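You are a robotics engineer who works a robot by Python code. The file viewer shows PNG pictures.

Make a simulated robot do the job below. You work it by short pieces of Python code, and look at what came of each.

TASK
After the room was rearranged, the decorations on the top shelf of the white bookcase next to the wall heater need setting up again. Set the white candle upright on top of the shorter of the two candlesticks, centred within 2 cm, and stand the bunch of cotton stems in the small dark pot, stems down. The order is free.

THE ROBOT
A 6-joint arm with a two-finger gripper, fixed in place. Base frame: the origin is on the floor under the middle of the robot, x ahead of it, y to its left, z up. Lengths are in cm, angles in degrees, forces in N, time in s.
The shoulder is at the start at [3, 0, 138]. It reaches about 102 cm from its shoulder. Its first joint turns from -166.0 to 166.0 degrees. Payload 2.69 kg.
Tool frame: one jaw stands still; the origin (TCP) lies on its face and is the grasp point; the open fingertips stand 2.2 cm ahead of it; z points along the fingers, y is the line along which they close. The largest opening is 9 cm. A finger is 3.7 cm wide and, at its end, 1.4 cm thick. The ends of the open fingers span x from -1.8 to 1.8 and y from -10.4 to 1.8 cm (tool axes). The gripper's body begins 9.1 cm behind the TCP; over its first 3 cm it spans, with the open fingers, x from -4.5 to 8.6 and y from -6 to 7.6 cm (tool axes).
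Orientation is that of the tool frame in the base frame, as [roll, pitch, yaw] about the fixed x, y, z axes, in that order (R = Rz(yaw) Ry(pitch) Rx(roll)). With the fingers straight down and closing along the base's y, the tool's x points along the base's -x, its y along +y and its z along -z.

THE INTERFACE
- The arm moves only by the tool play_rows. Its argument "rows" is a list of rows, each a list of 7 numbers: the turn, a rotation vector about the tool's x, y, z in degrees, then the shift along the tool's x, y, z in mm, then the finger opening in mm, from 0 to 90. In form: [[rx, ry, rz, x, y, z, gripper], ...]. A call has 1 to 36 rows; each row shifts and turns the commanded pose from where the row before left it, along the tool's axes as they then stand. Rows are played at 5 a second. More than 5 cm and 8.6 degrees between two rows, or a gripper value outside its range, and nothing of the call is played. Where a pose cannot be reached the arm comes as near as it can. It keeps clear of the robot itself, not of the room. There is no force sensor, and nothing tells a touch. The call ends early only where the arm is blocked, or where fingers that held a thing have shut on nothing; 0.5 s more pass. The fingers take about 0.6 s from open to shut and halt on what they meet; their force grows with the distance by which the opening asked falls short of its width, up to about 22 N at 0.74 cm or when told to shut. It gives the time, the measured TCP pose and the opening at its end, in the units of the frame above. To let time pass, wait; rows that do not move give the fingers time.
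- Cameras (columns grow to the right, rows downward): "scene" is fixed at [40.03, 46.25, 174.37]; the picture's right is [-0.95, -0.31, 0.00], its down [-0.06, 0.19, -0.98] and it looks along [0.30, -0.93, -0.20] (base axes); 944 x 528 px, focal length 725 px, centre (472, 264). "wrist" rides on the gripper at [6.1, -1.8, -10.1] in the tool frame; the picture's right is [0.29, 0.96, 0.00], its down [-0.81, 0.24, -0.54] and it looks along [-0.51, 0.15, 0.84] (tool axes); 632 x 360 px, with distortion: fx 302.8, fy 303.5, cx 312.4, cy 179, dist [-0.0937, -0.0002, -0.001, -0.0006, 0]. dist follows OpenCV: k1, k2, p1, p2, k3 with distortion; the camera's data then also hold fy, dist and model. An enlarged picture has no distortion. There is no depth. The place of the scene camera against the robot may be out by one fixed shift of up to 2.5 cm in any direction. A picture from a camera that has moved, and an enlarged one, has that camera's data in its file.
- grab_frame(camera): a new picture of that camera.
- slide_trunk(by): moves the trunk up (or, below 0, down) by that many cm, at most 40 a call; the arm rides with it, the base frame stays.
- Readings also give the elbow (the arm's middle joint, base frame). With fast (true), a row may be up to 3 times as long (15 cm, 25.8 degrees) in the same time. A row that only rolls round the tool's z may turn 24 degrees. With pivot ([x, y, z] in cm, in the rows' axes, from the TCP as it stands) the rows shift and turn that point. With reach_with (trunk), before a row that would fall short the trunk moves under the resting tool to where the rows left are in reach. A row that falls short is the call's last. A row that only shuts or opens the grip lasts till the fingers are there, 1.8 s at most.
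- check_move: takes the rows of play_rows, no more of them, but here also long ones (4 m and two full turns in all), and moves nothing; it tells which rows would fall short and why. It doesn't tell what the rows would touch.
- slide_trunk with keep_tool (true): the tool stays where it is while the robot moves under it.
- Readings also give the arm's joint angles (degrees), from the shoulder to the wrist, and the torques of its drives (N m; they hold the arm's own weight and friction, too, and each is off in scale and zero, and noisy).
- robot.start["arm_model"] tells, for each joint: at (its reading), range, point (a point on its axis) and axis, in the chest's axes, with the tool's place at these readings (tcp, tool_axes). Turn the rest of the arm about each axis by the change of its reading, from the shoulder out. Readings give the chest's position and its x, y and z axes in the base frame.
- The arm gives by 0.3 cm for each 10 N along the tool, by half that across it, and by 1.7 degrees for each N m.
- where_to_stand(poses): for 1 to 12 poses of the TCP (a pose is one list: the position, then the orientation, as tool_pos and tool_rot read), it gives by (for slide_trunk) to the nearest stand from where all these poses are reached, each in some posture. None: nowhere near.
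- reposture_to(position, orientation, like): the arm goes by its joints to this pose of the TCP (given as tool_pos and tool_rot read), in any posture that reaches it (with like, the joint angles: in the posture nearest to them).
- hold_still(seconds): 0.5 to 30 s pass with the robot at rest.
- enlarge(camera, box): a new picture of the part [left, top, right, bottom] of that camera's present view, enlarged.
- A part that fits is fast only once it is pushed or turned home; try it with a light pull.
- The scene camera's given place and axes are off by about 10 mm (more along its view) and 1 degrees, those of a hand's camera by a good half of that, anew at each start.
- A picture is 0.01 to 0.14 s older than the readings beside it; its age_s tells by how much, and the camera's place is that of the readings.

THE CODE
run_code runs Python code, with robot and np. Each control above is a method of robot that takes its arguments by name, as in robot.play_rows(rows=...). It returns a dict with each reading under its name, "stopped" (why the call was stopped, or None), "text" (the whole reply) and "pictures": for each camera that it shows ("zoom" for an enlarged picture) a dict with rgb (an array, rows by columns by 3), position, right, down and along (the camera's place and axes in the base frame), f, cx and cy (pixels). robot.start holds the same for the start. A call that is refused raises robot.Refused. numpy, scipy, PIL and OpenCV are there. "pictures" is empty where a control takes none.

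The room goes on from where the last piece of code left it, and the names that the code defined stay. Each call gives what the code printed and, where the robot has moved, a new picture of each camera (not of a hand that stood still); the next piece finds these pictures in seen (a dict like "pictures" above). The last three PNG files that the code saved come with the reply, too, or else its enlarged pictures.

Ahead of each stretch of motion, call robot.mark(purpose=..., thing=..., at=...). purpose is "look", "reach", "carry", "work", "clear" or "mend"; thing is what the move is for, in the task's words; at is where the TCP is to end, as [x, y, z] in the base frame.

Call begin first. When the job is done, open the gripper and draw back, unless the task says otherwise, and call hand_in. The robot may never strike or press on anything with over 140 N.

Request:
begin()

```text
The code runs in /workdir/runs/start0.
clock: 0.0
tool_pos: [42.24, -8.41, 171.63]
tool_rot: [180.0, -0.2, -180.0]
finger_gap: 9.01
joint angles: [12.3, 3.4, 0.0, 65.2, 0.0, 111.4, -12.3]
joint torques: [-0.96, -13.88, -0.01, -9.55, -0.09, 0.1, 0.09]
elbow: [9.24, -1.34, 178.15]
trunk travel left (down, up): [-44.8, 9.2]
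chest position: [0.18, -0.05, 137.92]
chest axes: [[1.0, 0.0004, -0.0019], [-0.0004, 1.0, 0.0004], [0.0019, -0.0004, 1.0]]
at 0 s; pictures: scene, wrist
```

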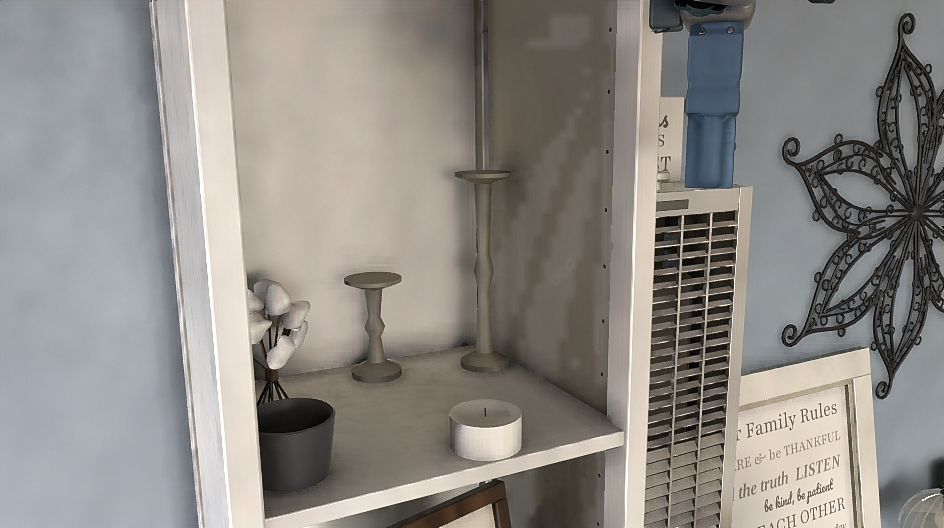

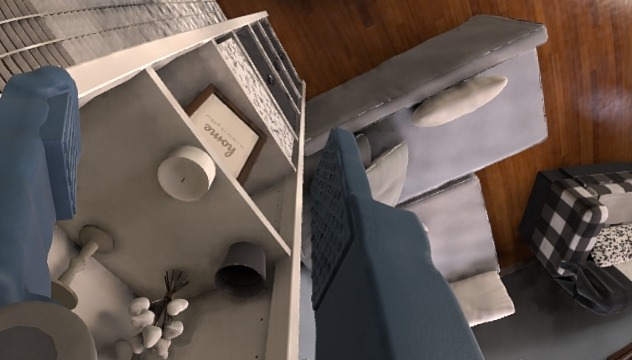

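```python
import json
for k,v in robot.start.items():
    if k=='pictures':
        for c,p in v.items():
            print(c,{a:(b if a!='rgb' else b.shape) for a,b in p.items()})
    else: print(k,v)
from PIL import Image
def save(p,name,s=1):
    im=Image.fromarray(p['rgb'] if isinstance(p,dict) else p)
    if s!=1: im=im.resize((int(im.width*s),int(im.height*s)),Image.LANCZOS)
    im.save(name)
S0=robot.start['pictures']['scene'];W0=robot.start['pictures']['wrist']
z1=robot.enlarge(camera='scene',box=[220,250,420,510])
z2=robot.enlarge(camera='wrist',box=[40,130,320,360])
save(z1['pictures']['zoom'],'z1.png');save(z2['pictures']['zoom'],'z2.png')
save(W0,'w0.png',2)
for z in (z1,z2): print({a:(b if a!='rgb' else b.shape) for a,b in z['pictures']['zoom'].items()})
```

```text
stopped None
text clock: 0.0
tool_pos: [42.24, -8.41, 171.63]
tool_rot: [180.0, -0.2, -180.0]
finger_gap: 9.01
joint angles: [12.3, 3.4, 0.0, 65.2, 0.0, 111.4, -12.3]
joint torques: [-0.96, -13.88, -0.01, -9.55, -0.09, 0.1, 0.09]
elbow: [9.24, -1.34, 178.15]
trunk travel left (down, up): [-44.8, 9.2]
chest position: [0.18, -0.05, 137.92]
chest axes: [[1.0, 0.0004, -0.0019], [-0.0004, 1.0, 0.0004], [0.0019, -0.0004, 1.0]]
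clock 0.0
tool_pos [42.24, -8.41, 171.63]
tool_rot [180.0, -0.2, -180.0]
finger_gap 9.01
joint angles [12.3, 3.4, 0.0, 65.2, 0.0, 111.4, -12.3]
joint torques [-0.96, -13.88, -0.01, -9.55, -0.09, 0.1, 0.09]
elbow [9.24, -1.34, 178.15]
trunk travel left (down, up) [-44.8, 9.2]
chest position [0.18, -0.05, 137.92]
chest axes [[1.0, 0.0004, -0.0019], [-0.0004, 1.0, 0.0004], [0.0019, -0.0004, 1.0]]
scene {'position': array([ 40.03,  46.25, 174.37]), 'right': array([-0.9504, -0.311 ,  0.    ]), 'down': array([-0.0636,  0.1945, -0.9788]), 'along': array([ 0.3044, -0.9303, -0.2046]), 'f': 725.3, 'cx': 472.0, 'cy': 264.0, 'age_s': 0.045, 'rgb': (528, 944, 3)}
wrist {'position': array([ 36.07, -10.32, 181.71]), 'right': array([-2.884e-01,  9.575e-01,  4.000e-04]), 'down': array([0.8088, 0.2433, 0.5354]), 'along': array([ 0.5126,  0.1546, -0.8446]), 'f': 302.8, 'cx': 312.4, 'cy': 179.0, 'fy': 303.5, 'dist': array([-0.0937, -0.0002, -0.001 , -0.0006,  0.    ]), 'model': 'radial', 'age_s': 0.026, 'rgb': (360, 632, 3)}
arm_model {'at': [12.26, 3.37, 0.0, 65.15, 0.0, 111.43, -12.27], 'range': [[-164.0, 164.0], [-84.0, 118.0], [0.0, 0.0], [2.0, 147.0], [-164.0, 164.0], [-115.0, 115.0], [-172.0, 172.0]], 'point': [[2.77, 0.04, -17.24], [2.74, 0.05, 0.07], [3.41, -0.1, 12.22], [8.85, -1.28, 40.34], [18.32, -3.34, 48.43], [41.45, -8.36, 57.79], [41.47, -8.36, 50.79]], 'axis': [[0.0019, -0.0004, -1.0], [0.2123, 0.9772, 0.0], [0.0, 0.0, 0.0], [0.2123, 0.9772, 0.0], [0.9087, -0.1974, 0.3679], [0.2122, 0.9772, 0.0001], [0.0028, -0.0005, -1.0]], 'slides': [False, False, False, False, False, False, False], 'tcp': [41.52, -8.37, 33.99], 'tool_axes': [[-1.0, -0.0003, -0.0028], [-0.0003, 1.0, -0.0005], [0.0028, -0.0005, -1.0]]}
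{'position': array([ 40.03,  46.25, 174.37]), 'right': array([-0.9504, -0.311 ,  0.    ]), 'down': array([-0.0636,  0.1945, -0.9788]), 'along': array([ 0.3044, -0.9303, -0.2046]), 'f': 1473.0, 'cx': 780.7, 'cy': 28.4, 'age_s': 0.045, 'rgb': (528, 944, 3)}
{'position': array([ 36.07, -10.32, 181.71]), 'right': array([-2.884e-01,  9.575e-01,  4.000e-04]), 'down': array([0.8088, 0.2433, 0.5354]), 'along': array([ 0.5126,  0.1546, -0.8446]), 'f': 404.9, 'cx': 525.3, 'cy': 71.6, 'age_s': 0.026, 'rgb': (357, 632, 3)}
at 0 s; pictures: z1.png, z2.png, w0.png
```

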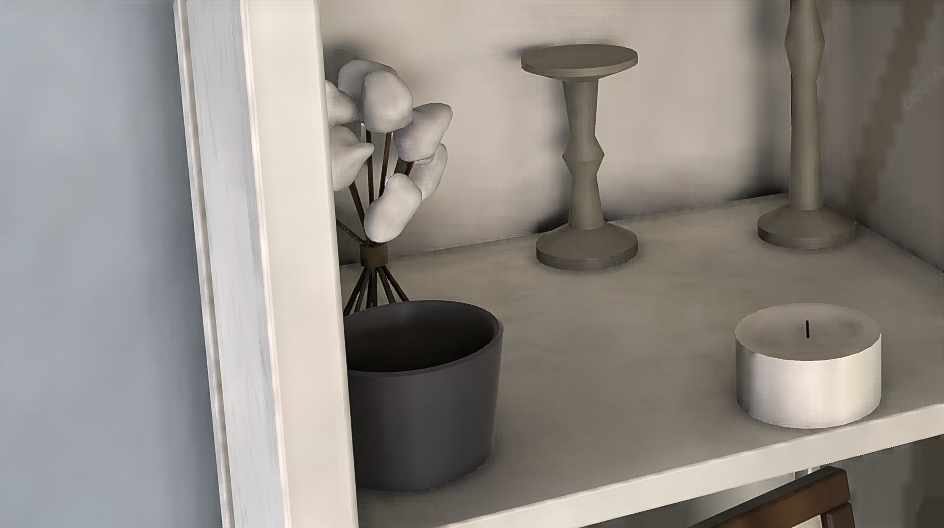

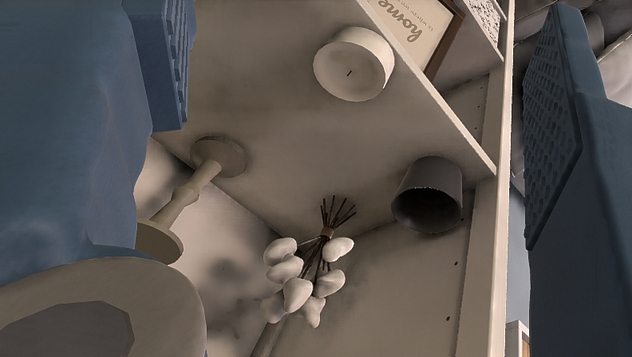

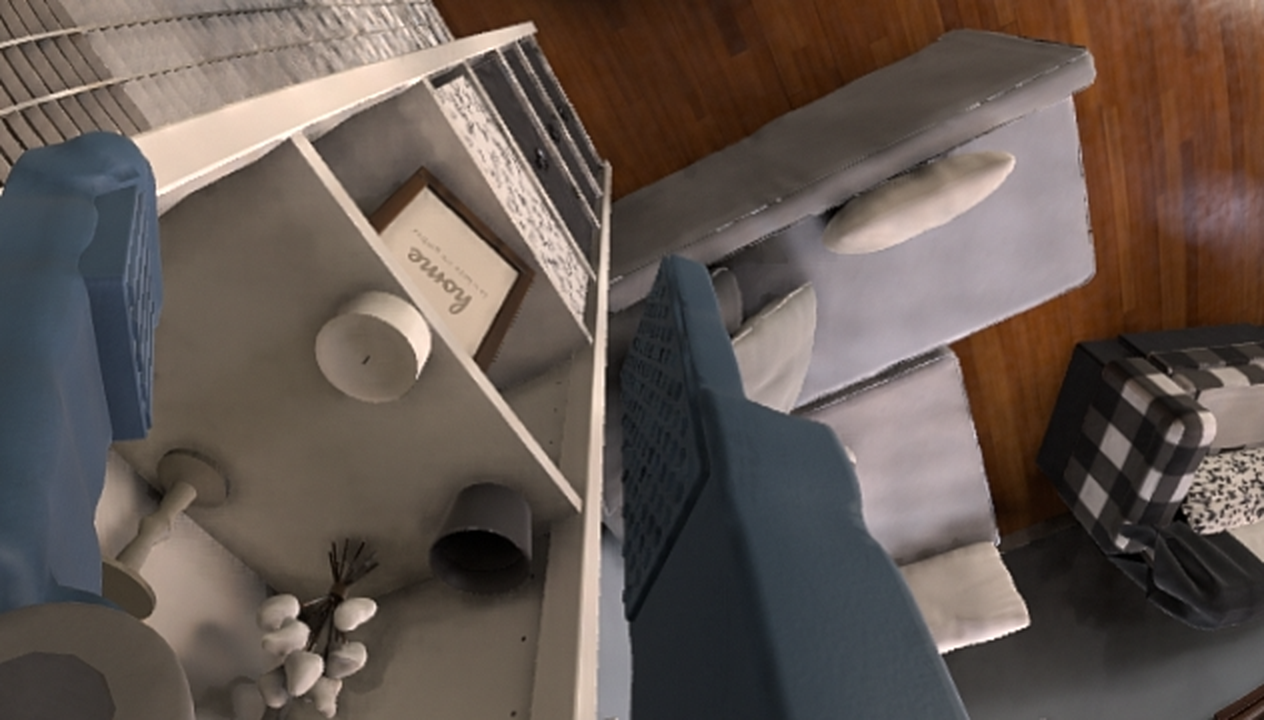

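```python
import cv2
from scipy.spatial.transform import Rotation as Rot
def ray(p,u,v):
    if 'dist' in p and p.get('dist') is not None:
        K=np.array([[p['f'],0,p['cx']],[0,p['fy'],p['cy']],[0,0,1]])
        x,y=cv2.undistortPoints(np.array([[[u,v]]],float),K,np.array(p['dist'],float))[0,0]
    else:
        x,y=(u-p['cx'])/p['f'],(v-p['cy'])/p['f']
    d=x*np.array(p['right'])+y*np.array(p['down'])+np.array(p['along'])
    return np.array(p['position'],float),d/np.linalg.norm(d)
def proj(p,X):
    X=np.atleast_2d(X)-np.array(p['position'])
    c=np.stack([X@p['right'],X@p['down'],X@p['along']],1)
    if 'dist' in p and p.get('dist') is not None:
        K=np.array([[p['f'],0,p['cx']],[0,p['fy'],p['cy']],[0,0,1]])
        return cv2.projectPoints(c.reshape(-1,1,3),np.zeros(3),np.zeros(3),K,np.array(p['dist'],float))[0][:,0]
    return np.stack([p['cx']+p['f']*c[:,0]/c[:,2],p['cy']+p['f']*c[:,1]/c[:,2]],1)
def tri(*rs):
    A=np.zeros((3,3));b=np.zeros(3)
    for o,d in rs:
        M=np.eye(3)-np.outer(d,d);A+=M;b+=M@o
    X=np.linalg.solve(A,b)
    return X.round(2),[round(float(np.linalg.norm(np.cross(X-o,d))),2) for o,d in rs]
def onz(r,z):
    o,d=r;return o+d*(z-o[2])/d[2]
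Z1=z1['pictures']['zoom'];Z2=z2['pictures']['zoom']
for n,a,b in [('wick base',(808,338),(351,71)),('wick top',(807,320),(347,76)),('band',(374,254),(326,233)),('pot rim c',(411,337),(427,210)),('short base',(587,240),(219,155)),('short top',(579,57),(150,243)),('knob',(583,156),(185,195))]:
    print(n,tri(ray(Z1,*a),ray(Z2,*b)))
print('shelf front right', tri(ray(S0,623,432),ray(W0,146,68.5)))
za=robot.enlarge(camera='scene',box=[430,380,560,480])['pictures']['zoom'];save(za,'za.png')
zb=robot.enlarge(camera='scene',box=[230,265,340,415])['pictures']['zoom'];save(zb,'zb.png')
zc=robot.enlarge(camera='wrist',box=[110,250,290,360])['pictures']['zoom'];save(zc,'zc.png',1.5)
```

```text
wick base (array([ 61.98, -21.32, 144.45]), [1.68, 1.68])
wick top (array([ 62.03, -21.38, 145.4 ]), [1.66, 1.66])
band (array([ 87.83, -22.19, 146.1 ]), [1.81, 1.81])
pot rim c (array([ 77.84, -10.05, 147.33]), [1.75, 1.75])
short base (array([ 81.89, -37.45, 142.09]), [1.63, 1.63])
short top (array([ 81.25, -36.17, 154.94]), [1.64, 1.64])
knob (array([ 81.98, -37.34, 148.18]), [1.88, 1.88])
shelf front right (array([ 48.79, -28.9 , 140.9 ]), [1.63, 1.63])
at 0 s; pictures: za.png, zb.png, zc.png
```

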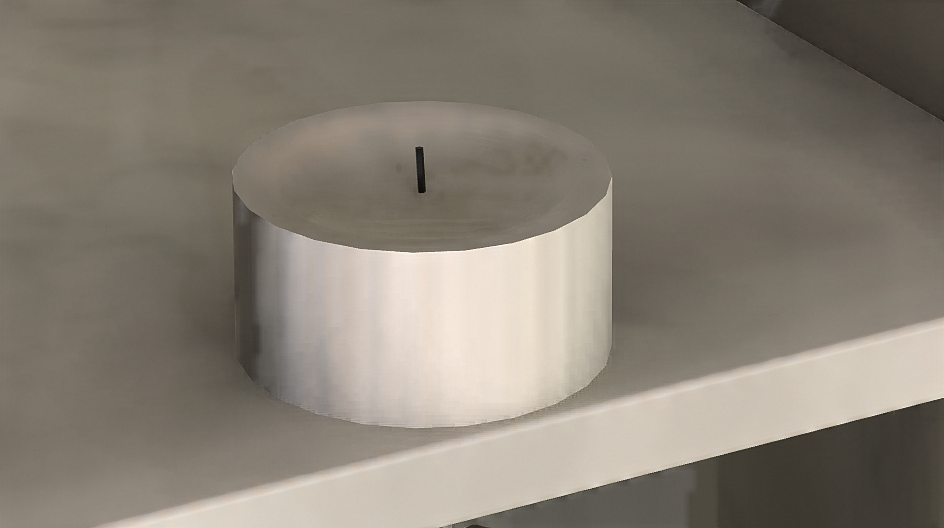

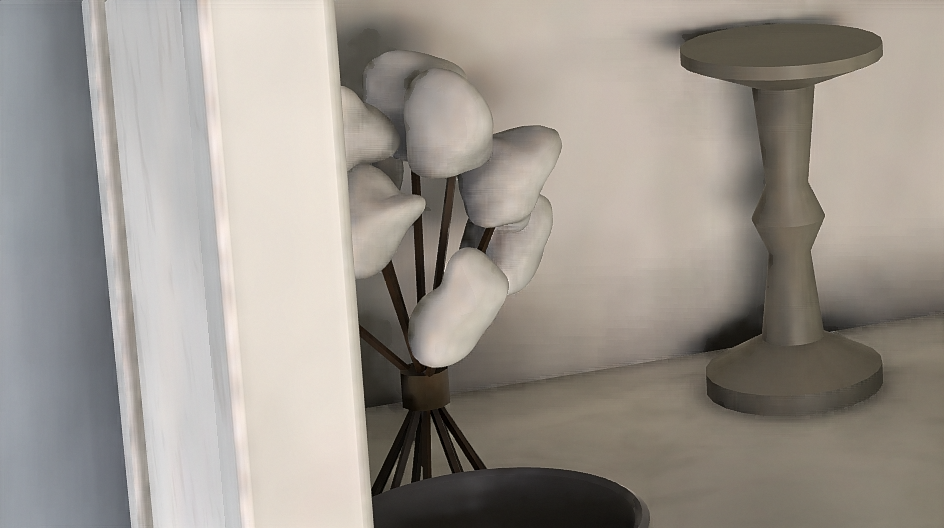

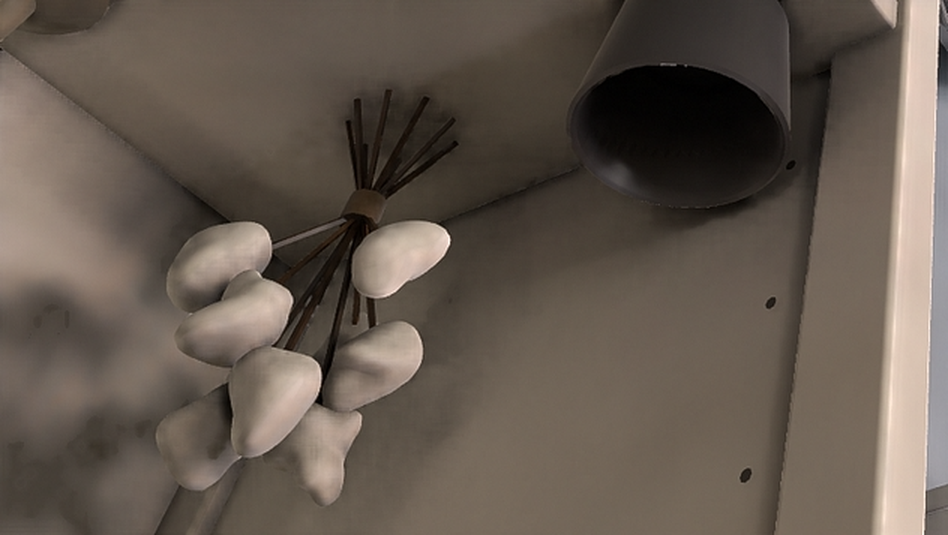

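```python
def Rof(rpy): return Rot.from_euler('xyz',rpy,degrees=True).as_matrix()
def rpy(R): return Rot.from_matrix(R).as_euler('xyz',degrees=True)
P0=np.array(robot.start['tool_pos']);R0=Rof(robot.start['tool_rot'])
for t in [(1.85,1.4,2.2),(-1.85,1.4,2.2),(1.85,-9,2.2),(-1.85,-9,2.2),(0,1.4,-9.1)]:
    print(t,proj(S0,P0+R0@np.array(t)))
zg=robot.enlarge(camera='scene',box=[620,0,860,210])['pictures']['zoom'];save(zg,'zg.png')
zw=robot.enlarge(camera='wrist',box=[0,0,632,360])['pictures']['zoom'];save(zw,'zw.png',2)
AM=robot.start['arm_model']
def fk(q,chest=None,all=False):
    chest=np.array(robot.start['chest position']) if chest is None else np.array(chest)
    CA=np.array(robot.start['chest axes']).T
    R=np.eye(3);t=np.zeros(3);pts=[]
    for i in range(7):
        a=np.array(AM['axis'][i]);p=np.array(AM['point'][i])
        pts.append(chest+CA@(R@p+t))
        if np.linalg.norm(a)<.5: continue
        Ri=Rot.from_rotvec(a/np.linalg.norm(a)*np.radians(q[i]-AM['at'][i])).as_matrix()
        t=t+R@(p-Ri@p);R=R@Ri
    P=chest+CA@(R@np.array(AM['tcp'])+t);RR=CA@R@np.array(AM['tool_axes']).T
    return (P,RR,np.array(pts)) if all else (P,RR)
print(fk(robot.start['joint angles'],all=True))
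```

```text
(1.85, 1.4, 2.2) [[704.33059126 184.51114364]]
(-1.85, 1.4, 2.2) [[650.02305183 183.12541753]]
(1.85, -9, 2.2) [[705.95612498 172.94207093]]
(-1.85, -9, 2.2) [[660.16672382 171.98693266]]
(0, 1.4, -9.1) [[685.95243081  16.05017026]]
(array([ 41.78603493,  -8.44932586, 171.77778776]), array([[-1.00000571e+00, -5.26359050e-04,  4.74196739e-05],
       [-5.24196003e-04,  1.00000019e+00,  8.60643327e-05],
       [-4.74544440e-05,  8.61192947e-05, -1.00000593e+00]]), array([[ 2.91722800e+00, -1.99600000e-03,  1.20674753e+02],
       [ 2.92011515e+00,  1.06598321e-03,  1.37984814e+02],
       [ 3.61936758e+00, -1.55362175e-01,  1.50133107e+02],
       [ 9.12681687e+00, -1.35139814e+00,  1.78239352e+02],
       [ 1.86225744e+01, -3.41986219e+00,  1.86296974e+02],
       [ 4.17815449e+01, -8.45327474e+00,  1.95577937e+02],
       [ 4.17822779e+01, -8.44917241e+00,  1.88577896e+02]]))
at 0 s; pictures: zg.png, zw.png
```

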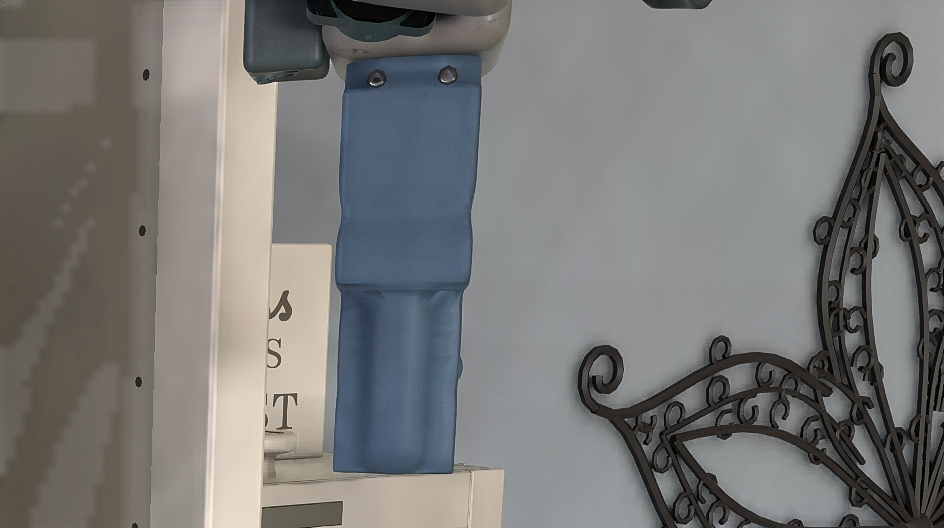

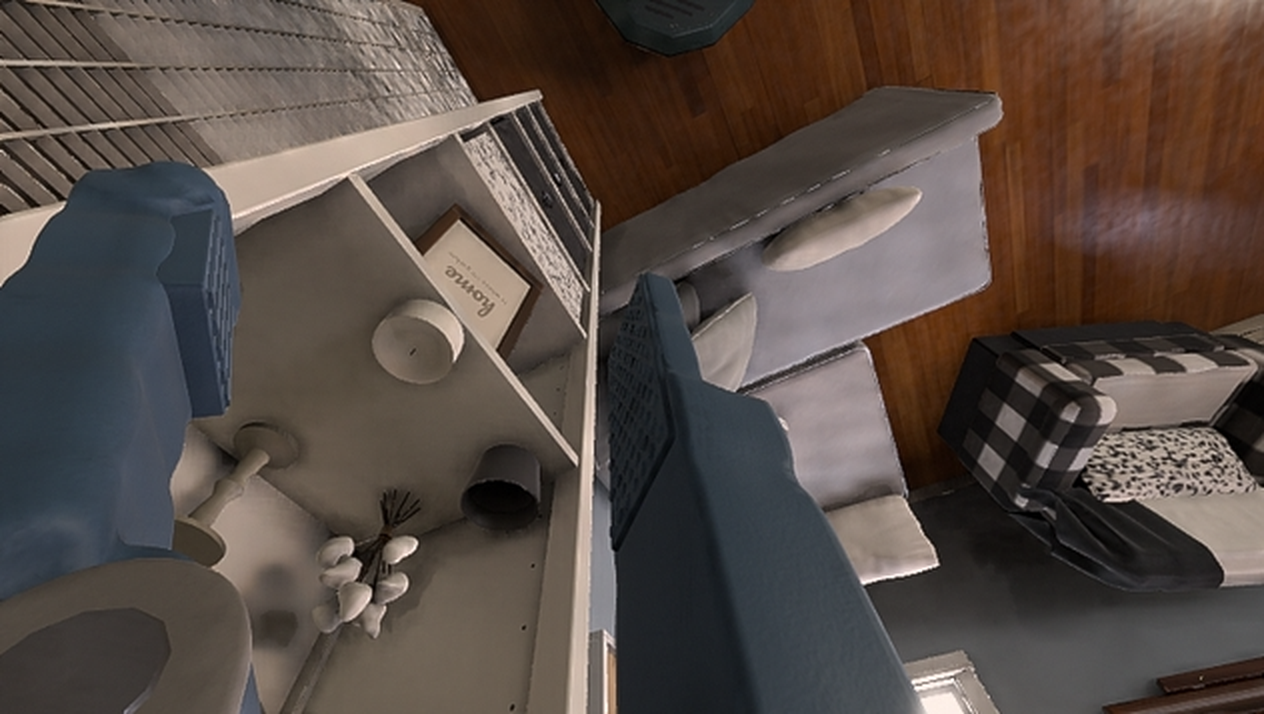

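```python
zl=robot.enlarge(camera='wrist',box=[0,60,140,240])['pictures']['zoom'];save(zl,'zl.png',2)
zr=robot.enlarge(camera='wrist',box=[280,115,420,325])['pictures']['zoom'];save(zr,'zr.png',2)
for z in (zl,zr): print({a:(b if a!='rgb' else b.shape) for a,b in z.items()})
for t in [(1.85,0,2.2),(-1.85,0,2.2),(1.85,0,-2.2),(-1.85,0,-2.2),(0,0,0),(1.85,1.4,2.2)]:
    print(t,2*proj(zr,P0+R0@np.array(t)))
for t in [(1.85,-9,2.2),(-1.85,-9,2.2),(1.85,-9,-2.2),(-1.85,-9,-2.2),(0,-9,0),(1.85,-10.4,2.2)]:
    print(t,2*proj(zl,P0+R0@np.array(t)))
```

```text
{'position': array([ 36.07, -10.32, 181.71]), 'right': array([-2.884e-01,  9.575e-01,  4.000e-04]), 'down': array([0.8088, 0.2433, 0.5354]), 'along': array([ 0.5126,  0.1546, -0.8446]), 'f': 510.9, 'cx': 734.2, 'cy': 237.2, 'age_s': 0.026, 'rgb': (357, 632, 3)}
{'position': array([ 36.07, -10.32, 181.71]), 'right': array([-2.884e-01,  9.575e-01,  4.000e-04]), 'down': array([0.8088, 0.2433, 0.5354]), 'along': array([ 0.5126,  0.1546, -0.8446]), 'f': 500.3, 'cx': 250.9, 'cy': 107.0, 'age_s': 0.026, 'rgb': (357, 632, 3)}
(1.85, 0, 2.2) [[546.90462926  10.43415   ]]
(-1.85, 0, 2.2) [[468.84010246 238.83953831]]
(1.85, 0, -2.2) [[564.86604349 186.6405531 ]]
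(-1.85, 0, -2.2) [[457.55876332 461.1917965 ]]
(0, 0, 0) [[505.59165978 218.86166591]]
(1.85, 1.4, 2.2) [[648.63874401  39.84054804]]
(1.85, -9, 2.2) [[753.06576749  46.43892082]]
(-1.85, -9, 2.2) [[773.54444196 335.2811604 ]]
(1.85, -9, -2.2) [[411.41075884 153.58488704]]
(-1.85, -9, -2.2) [[507.06205932 531.96878722]]
(0, -9, 0) [[640.53182601 268.54366053]]
(1.85, -10.4, 2.2) [[617.72069829   7.31722612]]
at 0 s; pictures: zl.png, zr.png
```

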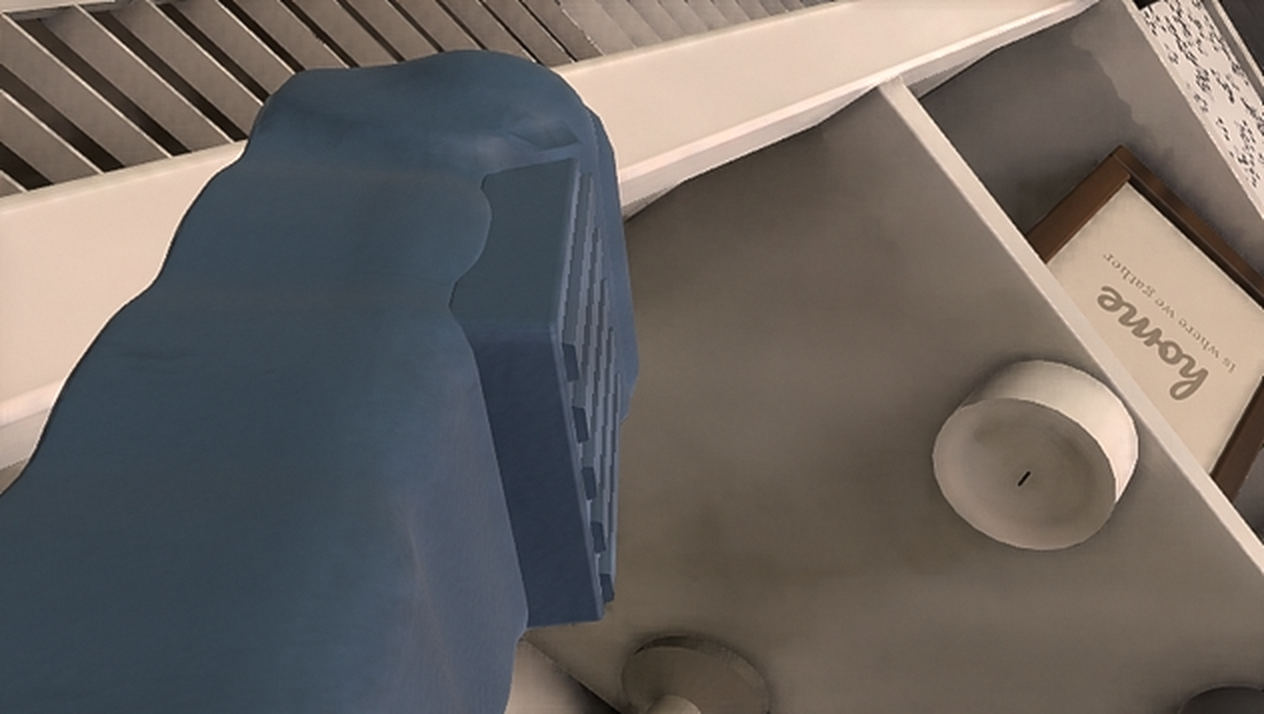

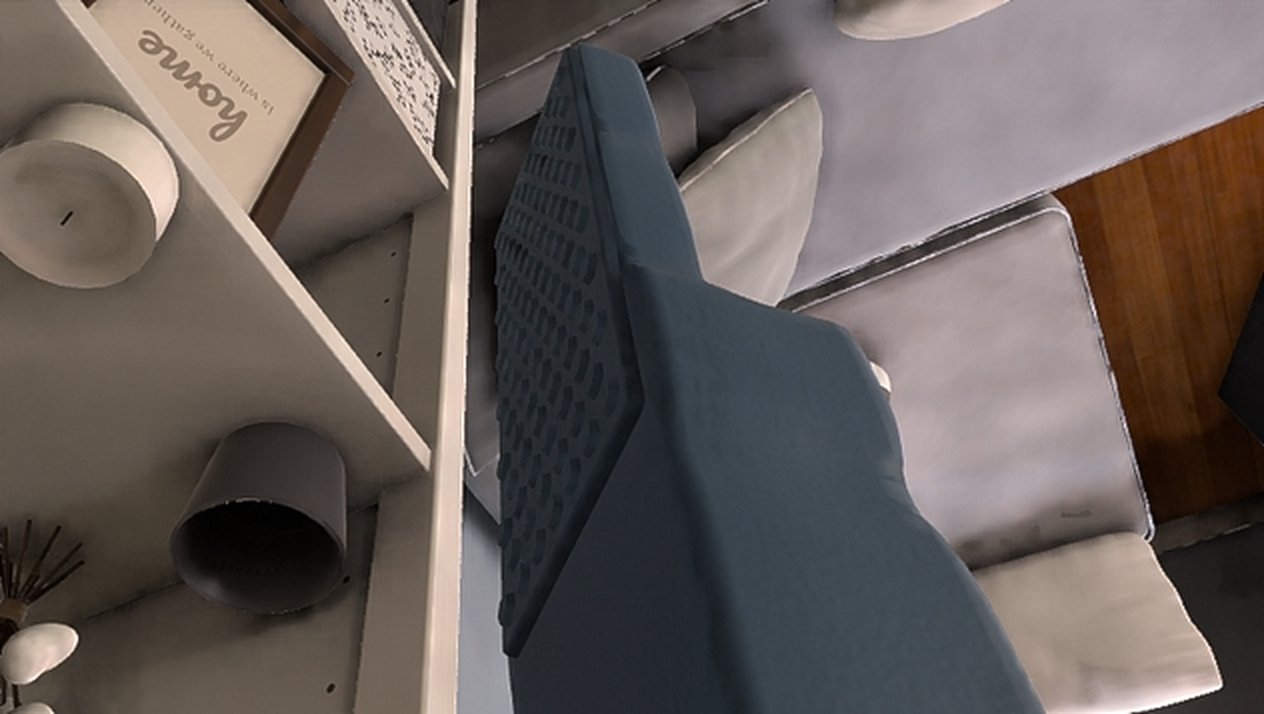

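```python
def toolray(p,u,v,P,R):
    o,d=ray(p,u,v);return R.T@(o-P),R.T@d
def onx(r,x):
    o,d=r;return (o+d*(x-o[0])/d[0]).round(2)
for hw in (1.4,1.6):
  print('hw',hw)
  for n,z,u,v,s in [('fix tip+',zr,570,46,1),('fix tip-',zr,497,238,-1),('fix rear+',zr,632,402,1),('fix rear-',zr,508,655,-1),('mov tip+',zl,578,160,1),('mov tip-',zl,622,420,-1),('mov rear+',zl,556,330,1),('mov rear-',zl,602,618,-1),('mov end+',zl,596,115,1),('mov end-',zl,637,375,-1)]:
    r=toolray(z,u/2,v/2,P0,R0);print(n,onx(r,s*hw),round(np.degrees(np.arctan2(r[1][1],r[1][2])),1))
for x in (2,2.5,3):
    print([onx(toolray(zw,u/2,v/2,P0,R0),x) for u,v in [(70,680),(170,640),(110,607),(250,650),(160,560)]])
```

```text
hw 1.4
fix tip+ [1.4  0.48 2.38] 10.9
fix tip- [-1.4   0.3   1.71] 10.6
fix rear+ [ 1.4   0.57 -4.4 ] 23.7
fix rear- [-1.4   0.43 -4.76] 23.9
mov tip+ [ 1.4  -8.9  -0.72] -36.8
mov tip- [-1.4  -8.87 -0.75] -36.8
mov rear+ [ 1.4  -7.27 -3.36] -38.7
mov rear- [-1.4  -7.34 -3.38] -39.1
mov end+ [ 1.4  -9.43  0.31] -36.0
mov end- [-1.4  -9.25  0.07] -35.9
hw 1.6
fix tip+ [1.6  0.38 1.87] 10.9
fix tip- [-1.6   0.36  2.02] 10.6
fix rear+ [ 1.6   0.47 -4.63] 23.7
fix rear- [-1.6   0.49 -4.62] 23.9
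mov tip+ [ 1.6  -8.61 -1.11] -36.8
mov tip- [-1.6  -9.06 -0.5 ] -36.8
mov rear+ [ 1.6  -7.04 -3.64] -38.7
mov rear- [-1.6  -7.48 -3.21] -39.1
mov end+ [ 1.6  -9.12 -0.12] -36.0
mov end- [-1.6  -9.44  0.34] -35.9
[array([ 2.  , -4.26, -8.74]), array([ 2.  , -3.89, -8.45]), array([ 2. , -4.4, -8.3]), array([ 2.  , -3.37, -8.45]), array([ 2.  , -4.35, -7.93])]
[array([ 2.5 , -3.98, -8.9 ]), array([ 2.5 , -3.66, -8.64]), array([ 2.5 , -4.1 , -8.51]), array([ 2.5 , -3.2 , -8.64]), array([ 2.5 , -4.06, -8.18])]
[array([ 3.  , -3.7 , -9.05]), array([ 3.  , -3.42, -8.83]), array([ 3.  , -3.8 , -8.72]), array([ 3.  , -3.03, -8.83]), array([ 3.  , -3.77, -8.43])]
at 0 s; pictures: none, as the robot has not moved
```

```python
from scipy.optimize import least_squares
from scipy.spatial.transform import Slerp
from scipy.interpolate import CubicSpline
def RH(h,p,roll=0):
    h,p=np.radians([h,p])
    z=np.array([np.cos(h)*np.cos(p),np.sin(h)*np.cos(p),-np.sin(p)])
    x=np.array([np.cos(h)*np.sin(p),np.sin(h)*np.sin(p),np.cos(p)])
    return np.stack([x,np.cross(z,x),z],1)@Rot.from_euler('z',roll,degrees=True).as_matrix()
IDX=[0,1,3,4,5,6]
def ik(P,R,q0,chest=None):
    def f(x):
        q=np.zeros(7);q[IDX]=x;p,r=fk(q,chest)
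        return np.r_[p-P,30*Rot.from_matrix(R.T@r).as_rotvec()]
    s=least_squares(f,np.array(q0)[IDX]);q=np.zeros(7);q[IDX]=s.x
    return q,np.linalg.norm(s.fun)
# observations: (name, cam kind, pic, u, v, sigma px)
OBS=[]
def add(kind,p,s=1,sig=1.0,**pts):
    for n,(u,v) in pts.items():
        o,d=ray(p,u/s,v/s);C=np.stack([p['right'],p['down'],p['along']],1)
        OBS.append((n,kind,o,C,C.T@d,sig*(0.0012 if kind=='s' else 0.003)))
add('s',Z1,wickb=(808,338),wickt=(807,320),band=(374,254),knob=(583,156))
add('w',Z2,wickb=(351,71),wickt=(347,76),band=(326,233),knob=(185,195))
add('s',S0,sfr=(623.5,431.5))
add('w',zl,2,sfr=(879,86))
KNOWN={'ftA':P0+R0@np.array([1.65,1.1,2.2]),'ftB':P0+R0@np.array([-1.65,1.1,2.2])}
add('s',zg,sig=3,ftA=(454,473),ftB=(333,471))
def bundle(verbose=True):
    global CAL,PT
    names=sorted({o[0] for o in OBS}-set(KNOWN))
    names=[n for n in names if sum(o[0]==n for o in OBS)>1]
    x0=np.r_[np.zeros(12),np.concatenate([tri(*[(o[2],o[3]@o[4]) for o in OBS if o[0]==n])[0] for n in names])]
    use=[o for o in OBS if o[0] in names or o[0] in KNOWN]
    def f(x):
        pts=dict(KNOWN);pts.update({n:x[12+3*i:15+3*i] for i,n in enumerate(names)})
        r=[]
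        Rs={'s':Rot.from_rotvec(np.radians(x[3:6])).as_matrix(),'w':Rot.from_rotvec(np.radians(x[9:12])).as_matrix()}
        for n,k,o,C,d,sg in use:
            t=x[0:3] if k=='s' else x[6:9]
            c=Rs[k].T@(C.T@(pts[n]-o)-t);r+=list((c/np.linalg.norm(c)-d/np.linalg.norm(d))/sg)
        return np.r_[r,x[0:3]/1.6,x[3:6]/0.7,x[6:9]/np.array([.35,.35,.5]),x[9:12]/0.4]
    s=least_squares(f,x0);x=s.x
    cov=np.linalg.inv(s.jac.T@s.jac);sd=np.sqrt(np.diag(cov))
    CAL={'s':x[0:6],'w':x[6:12]};PT={n:x[12+3*i:15+3*i] for i,n in enumerate(names)}
    if verbose:
        print('scene',x[:6].round(2),'wrist',x[6:12].round(2),sd[6:12].round(2),'cost',round(2*s.cost,1))
        for i,n in enumerate(names): print(n,PT[n].round(2),sd[12+3*i:15+3*i].round(2),[round(float(np.linalg.norm(s.fun[3*j:3*j+3])),1) for j,o in enumerate(use) if o[0]==n])
def cal(p,k):
    C=np.stack([p['right'],p['down'],p['along']],1);q=dict(p)
    q['position']=np.array(p['position'])+C@CAL[k][:3]
    C2=C@Rot.from_rotvec(np.radians(CAL[k][3:])).as_matrix()
    q['right'],q['down'],q['along']=C2.T
    return q
bundle()
zs=PT['sfr'][2]
print('front left',onz(ray(cal(zr,'w'),428/2,472/2),zs),'scene',onz(ray(cal(S0,'s'),265,519),zs))
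print('back left',onz(ray(cal(W0,'w'),143,301),zs),'back right',onz(ray(cal(S0,'s'),490,343),zs))
for h in (-50,-40):
  R1=RH(h,10);P1=np.array([48,-13,157.]);q=np.array(robot.start['joint angles'])
  sl=Slerp([0,1],Rot.from_matrix([R0,R1]));print('angle',np.degrees(Rot.from_matrix(R0.T@R1).magnitude()))
  for t in np.linspace(0,1,11):
    R=sl(t).as_matrix();q,e=ik(P0+(P1-P0)*t,R,q);print(q.round(0),round(e,2),R[:,2].round(2),fk(q,all=True)[2][5].round(0))
```

```text
scene [-1.86  0.14 -0.58  0.74 -0.66  0.78] wrist [ 0.   -0.24  0.4   0.36  0.16  0.18] [0.34 0.28 0.41 0.35 0.39 0.37] cost 7.6
band [ 90.83 -22.68 145.22] [1.46 0.8  0.96] [0.1, 0.2]
knob [ 85.07 -38.66 147.2 ] [1.37 1.19 0.95] [0.2, 0.4]
sfr [ 50.23 -29.29 140.4 ] [0.41 0.81 0.89] [0.2, 0.3]
wickb [ 63.87 -21.67 143.64] [0.66 0.66 0.82] [0.1, 0.1]
wickt [ 63.94 -21.74 144.6 ] [0.66 0.65 0.79] [0.0, 0.1]
front left [ 78.40988356  -1.85570679 140.39693997] scene [ 77.9671774   -1.8636104  140.39693997]
back left [102.60978051 -30.23589687 140.39693997] back right [ 74.24252268 -56.65644417 140.39693997]
angle 142.16359065627773
[ 12.   4.   0.  65.  -0. 111. -12.] 0.0 [-0.  0. -1.] [ 42.  -8. 195.]
[  7.   5.   0.  67. -10. 110. -21.] 0.0 [-0.06 -0.16 -0.99] [ 44.  -5. 194.]
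[  2.   5.   0.  71. -20. 108. -29.] 0.0 [-0.09 -0.32 -0.94] [ 45.  -2. 191.]
[ -2.   4.   0.  77. -29. 104. -36.] 0.0 [-0.08 -0.47 -0.88] [ 46.   1. 188.]
[ -6.   2.   0.  84. -38.  98. -42.] 0.0 [-0.04 -0.61 -0.79] [ 45.   4. 185.]
[ -9.   1.   0.  92. -46.  93. -46.] 0.0 [ 0.03 -0.73 -0.69] [ 44.   7. 181.]
[-11.  -1.   0. 101. -55.  87. -50.] 0.0 [ 0.13 -0.81 -0.58] [ 43.   8. 177.]
[-13.  -4.   0. 109. -64.  80. -53.] 0.0 [ 0.24 -0.85 -0.46] [ 40.   9. 172.]
[-13.  -6.   0. 118. -74.  74. -55.] 0.0 [ 0.37 -0.86 -0.35] [ 38.   8. 168.]
[-12.  -8.   0. 126. -85.  67. -57.] 0.0 [ 0.5  -0.83 -0.25] [ 35.   7. 165.]
[ -9. -10.   0. 133. -99.  59. -57.] 0.0 [ 0.63 -0.75 -0.17] [ 33.   5. 161.]
angle 149.57663535992648
[ 12.   4.   0.  65.  -0. 111. -12.] 0.0 [-0.  0. -1.] [ 42.  -8. 195.]
[  7.   4.   0.  68. -11. 109. -21.] 0.0 [-0.05 -0.17 -0.98] [ 44.  -5. 194.]
[  2.   3.   0.  73. -20. 106. -30.] 0.0 [-0.05 -0.34 -0.94] [ 45.  -1. 191.]
[ -3.   2.   0.  79. -30. 100. -37.] 0.0 [-0.03 -0.49 -0.87] [ 45.   2. 188.]
[ -6.  -0.   0.  87. -39.  94. -42.] 0.0 [ 0.03 -0.63 -0.78] [ 44.   5. 184.]
[-10.  -2.   0.  96. -48.  88. -47.] 0.0 [ 0.12 -0.73 -0.67] [ 42.   7. 180.]
[-12.  -5.   0. 105. -57.  81. -51.] 0.0 [ 0.24 -0.8  -0.56] [ 40.   8. 176.]
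[-13.  -8.   0. 114. -67.  73. -54.] 0.0 [ 0.36 -0.82 -0.44] [ 38.   8. 172.]
[-12. -10.   0. 123. -78.  65. -56.] 0.0 [ 0.5  -0.8  -0.34] [ 35.   7. 168.]
[-10. -13.   0. 131. -91.  56. -56.] 0.0 [ 0.63 -0.73 -0.24] [ 32.   5. 164.]
[  -4.  -15.    0.  138. -109.   47.  -54.] 0.0 [ 0.75 -0.63 -0.17] [ 30.   2. 161.]
at 0 s; pictures: none, as the robot has not moved
```

```python
ST=dict(robot.start)
def pose(): return np.array(ST['tool_pos'],float),Rof(ST['tool_rot'])
def ease(n,a=0.25):
    t=(np.arange(n)+.5)/n;v=np.minimum(1,np.minimum(t,1-t)/a);v=np.sin(v*np.pi/2)
    return np.cumsum(v)/v.sum()
from scipy.interpolate import PchipInterpolator
def plan(wps,n,g0,g1=None,a=0.25,start=None):
    P,R=pose() if start is None else start
    Ps=np.array([P]+[w[0] for w in wps],float);Rs=Rot.from_matrix([R]+[w[1] for w in wps])
    d=np.linalg.norm(np.diff(Ps,axis=0),axis=1)+0.15*np.degrees((Rs[:-1].inv()*Rs[1:]).magnitude())+1e-6
    s=np.r_[0,np.cumsum(d)]/d.sum();s[-1]=1
    cs=PchipInterpolator(s,Ps);sl=Slerp(s,Rs);rows=[];poses=[]
    g1=g0 if g1 is None else g1
    for t in np.clip(ease(n,a),0,1):
        Pn,Rn=cs(t),sl(t).as_matrix()
        rows.append([float(v) for v in np.r_[Rot.from_matrix(R.T@Rn).as_rotvec(degrees=True),10*R.T@(Pn-P),g0+(g1-g0)*t]])
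        P,R=Pn,Rn;poses.append((P,R))
    return rows,poses
def play(rows,**k):
    global ST
    r=robot.play_rows(rows=rows,**k);ST=r;print(r['text']);return r
P1=np.array([50,-13,156.]);R1=RH(-47,10)
rows,ps=plan([(P1,R1)],22,90)
print(np.linalg.norm(np.array(rows)[:,:3],axis=1).max())
c=robot.check_move(rows=rows);print(c['text'])
```

```text
8.008942355396247
every row is in reach
at 0 s; pictures: scene, wrist
```

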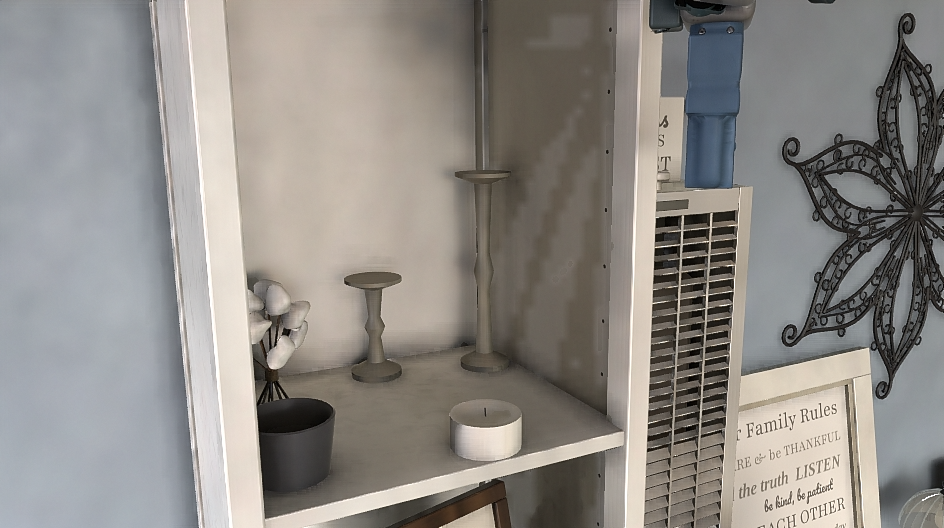

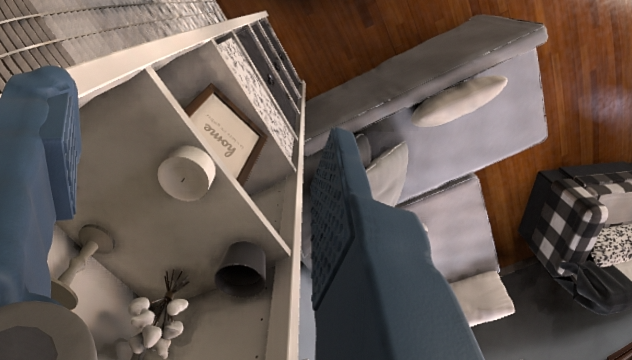

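```python
nn=np.array([.70,-.714,0]);o=PT['sfr']
print(max(((P+R@np.array(t))-o)@nn for P,R in ps for t in [(1.8,-10.4,2.2),(-1.8,-10.4,2.2),(9,-6,-9),(9,7,-9)]))
robot.mark(purpose='reach',thing='white candle',at=[60.8,-24.6,143.2])
r=play(rows)
```

```text
-6.108037367163575
clock: 5.6
tool_pos: [49.72, -12.99, 156.09]
tool_rot: [-177.6, -80.0, -49.3]
finger_gap: 9.01
joint angles: [-7.6, -8.5, 0.0, 133.6, -103.2, 55.5, -53.5]
joint torques: [-1.05, -9.03, 0.01, -10.76, -1.03, 0.98, 0.14]
elbow: [0.79, -0.24, 178.62]
joints allow a turn about the tool's z of: [220.0, -110.0]
trunk travel left (down, up): [-44.8, 9.2]
chest position: [0.27, -0.05, 137.9]
chest axes: [[1.0, 0.0, -0.0013], [0.0, 1.0, 0.0], [0.0013, 0.0, 1.0]]
at 6 s; pictures: scene, wrist
```

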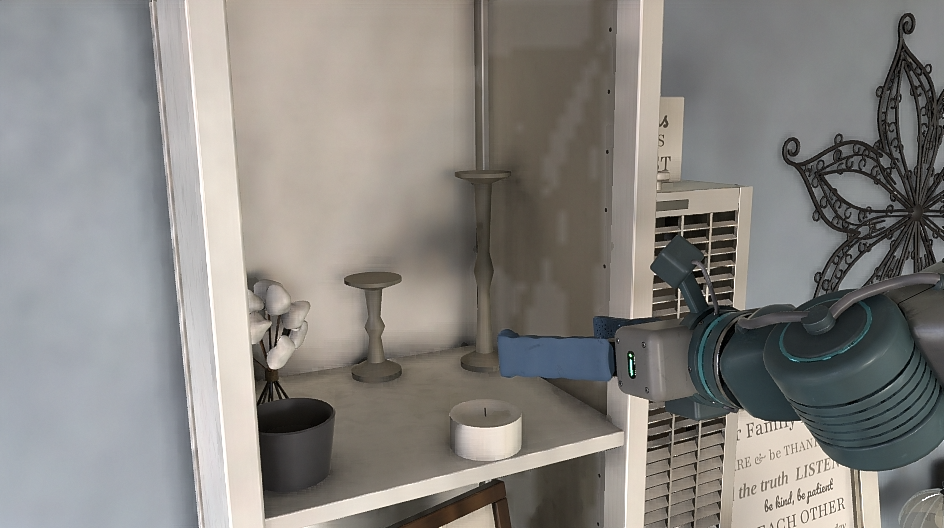

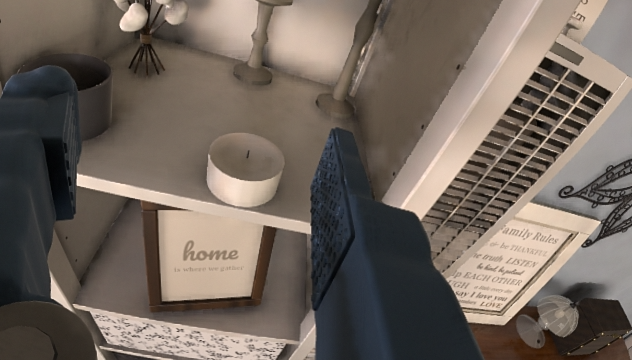

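```python
W1=seen['wrist'];S1=seen['scene'];PR1=pose()
def zoom(c,box,name=None,s=None):
    z=robot.enlarge(camera=c,box=box)['pictures']['zoom']
    if name: save(z,name,s or (2 if c=='wrist' else 1))
    return z
a1=zoom('wrist',[80,0,220,85],'a1.png')
a2=zoom('wrist',[190,0,390,125],'a2.png')
a3=zoom('wrist',[170,125,320,225],'a3.png')
a4=zoom('wrist',[0,40,170,150])
a5=zoom('wrist',[0,0,632,360])
a6=zoom('wrist',[420,0,632,150])
a7=zoom('scene',[480,220,944,480])
```

```text
at 6 s; pictures: a1.png, a2.png, a3.png
```

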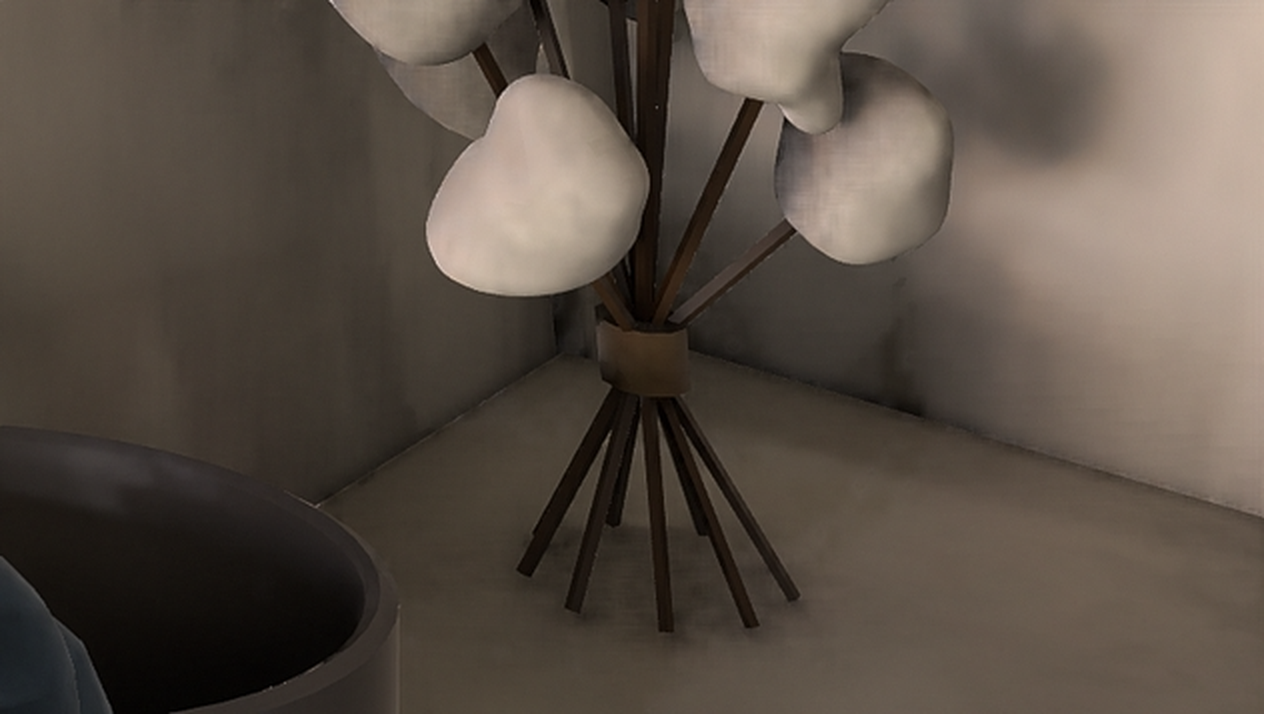

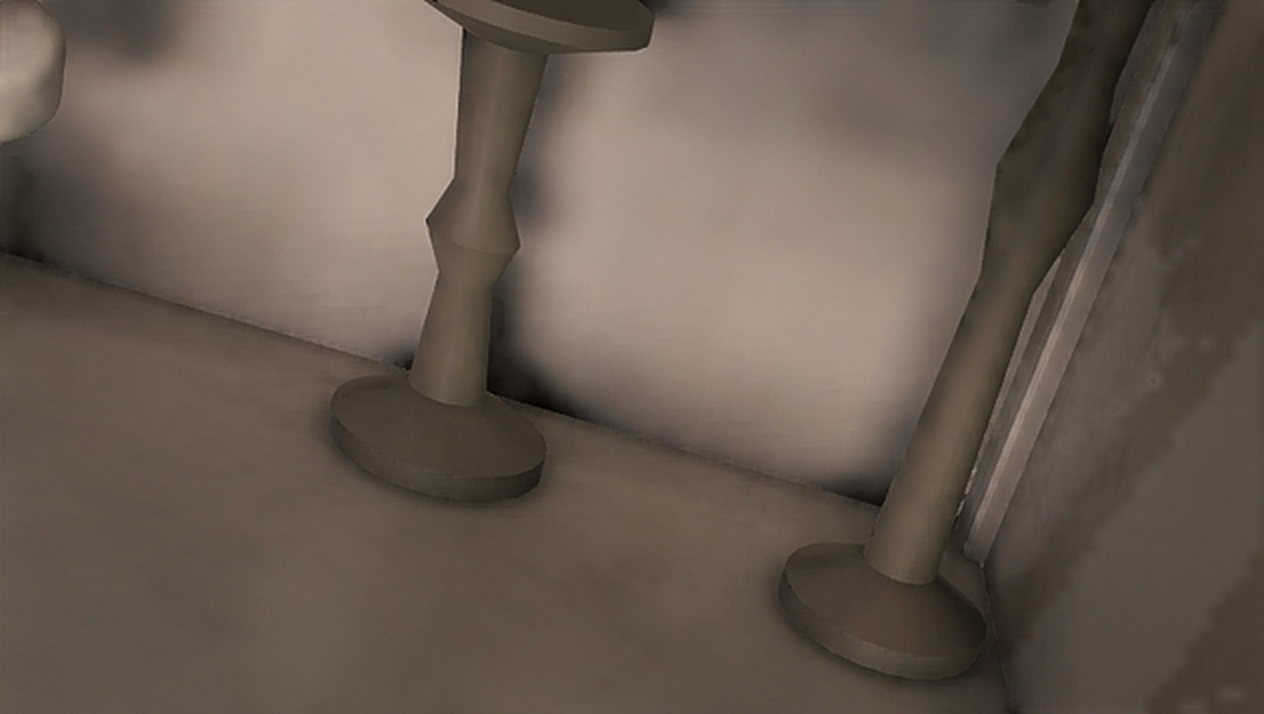

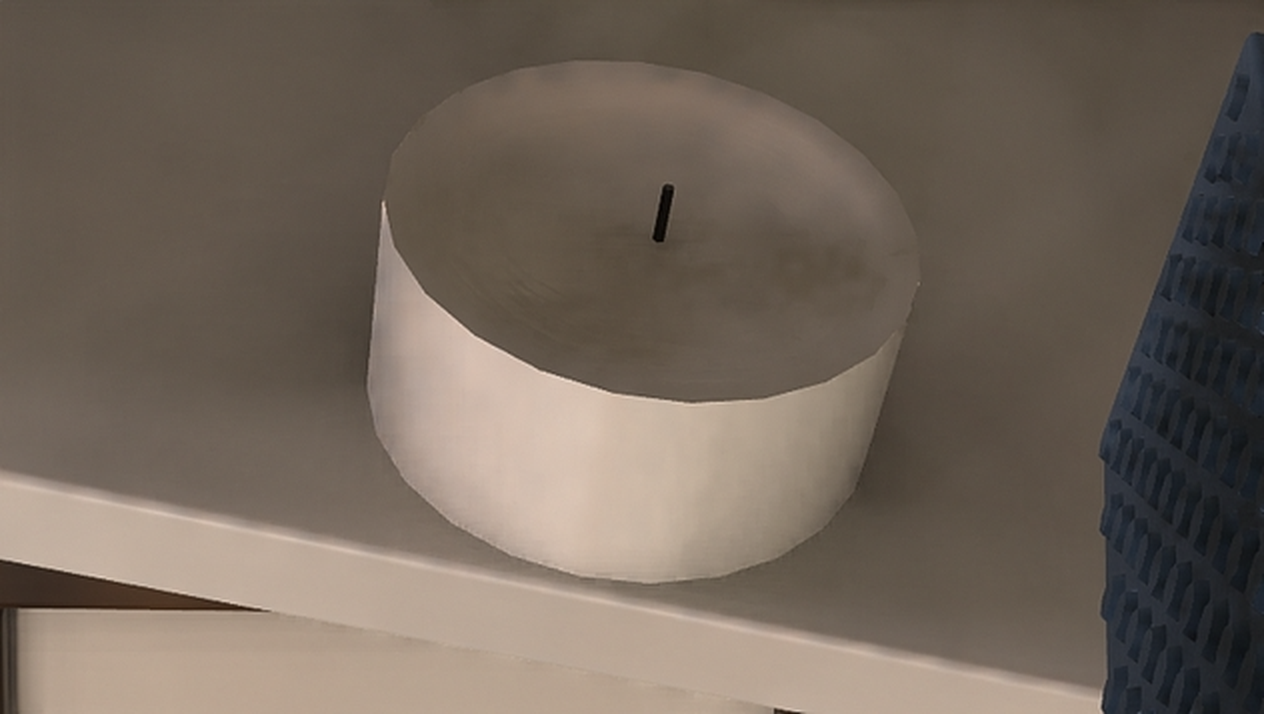

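```python
save(a4,'a4.png',2);save(a5,'a5.png',2);save(a7,'a7.png')
```

```text
at 6 s; pictures: a4.png, a5.png, a7.png
```

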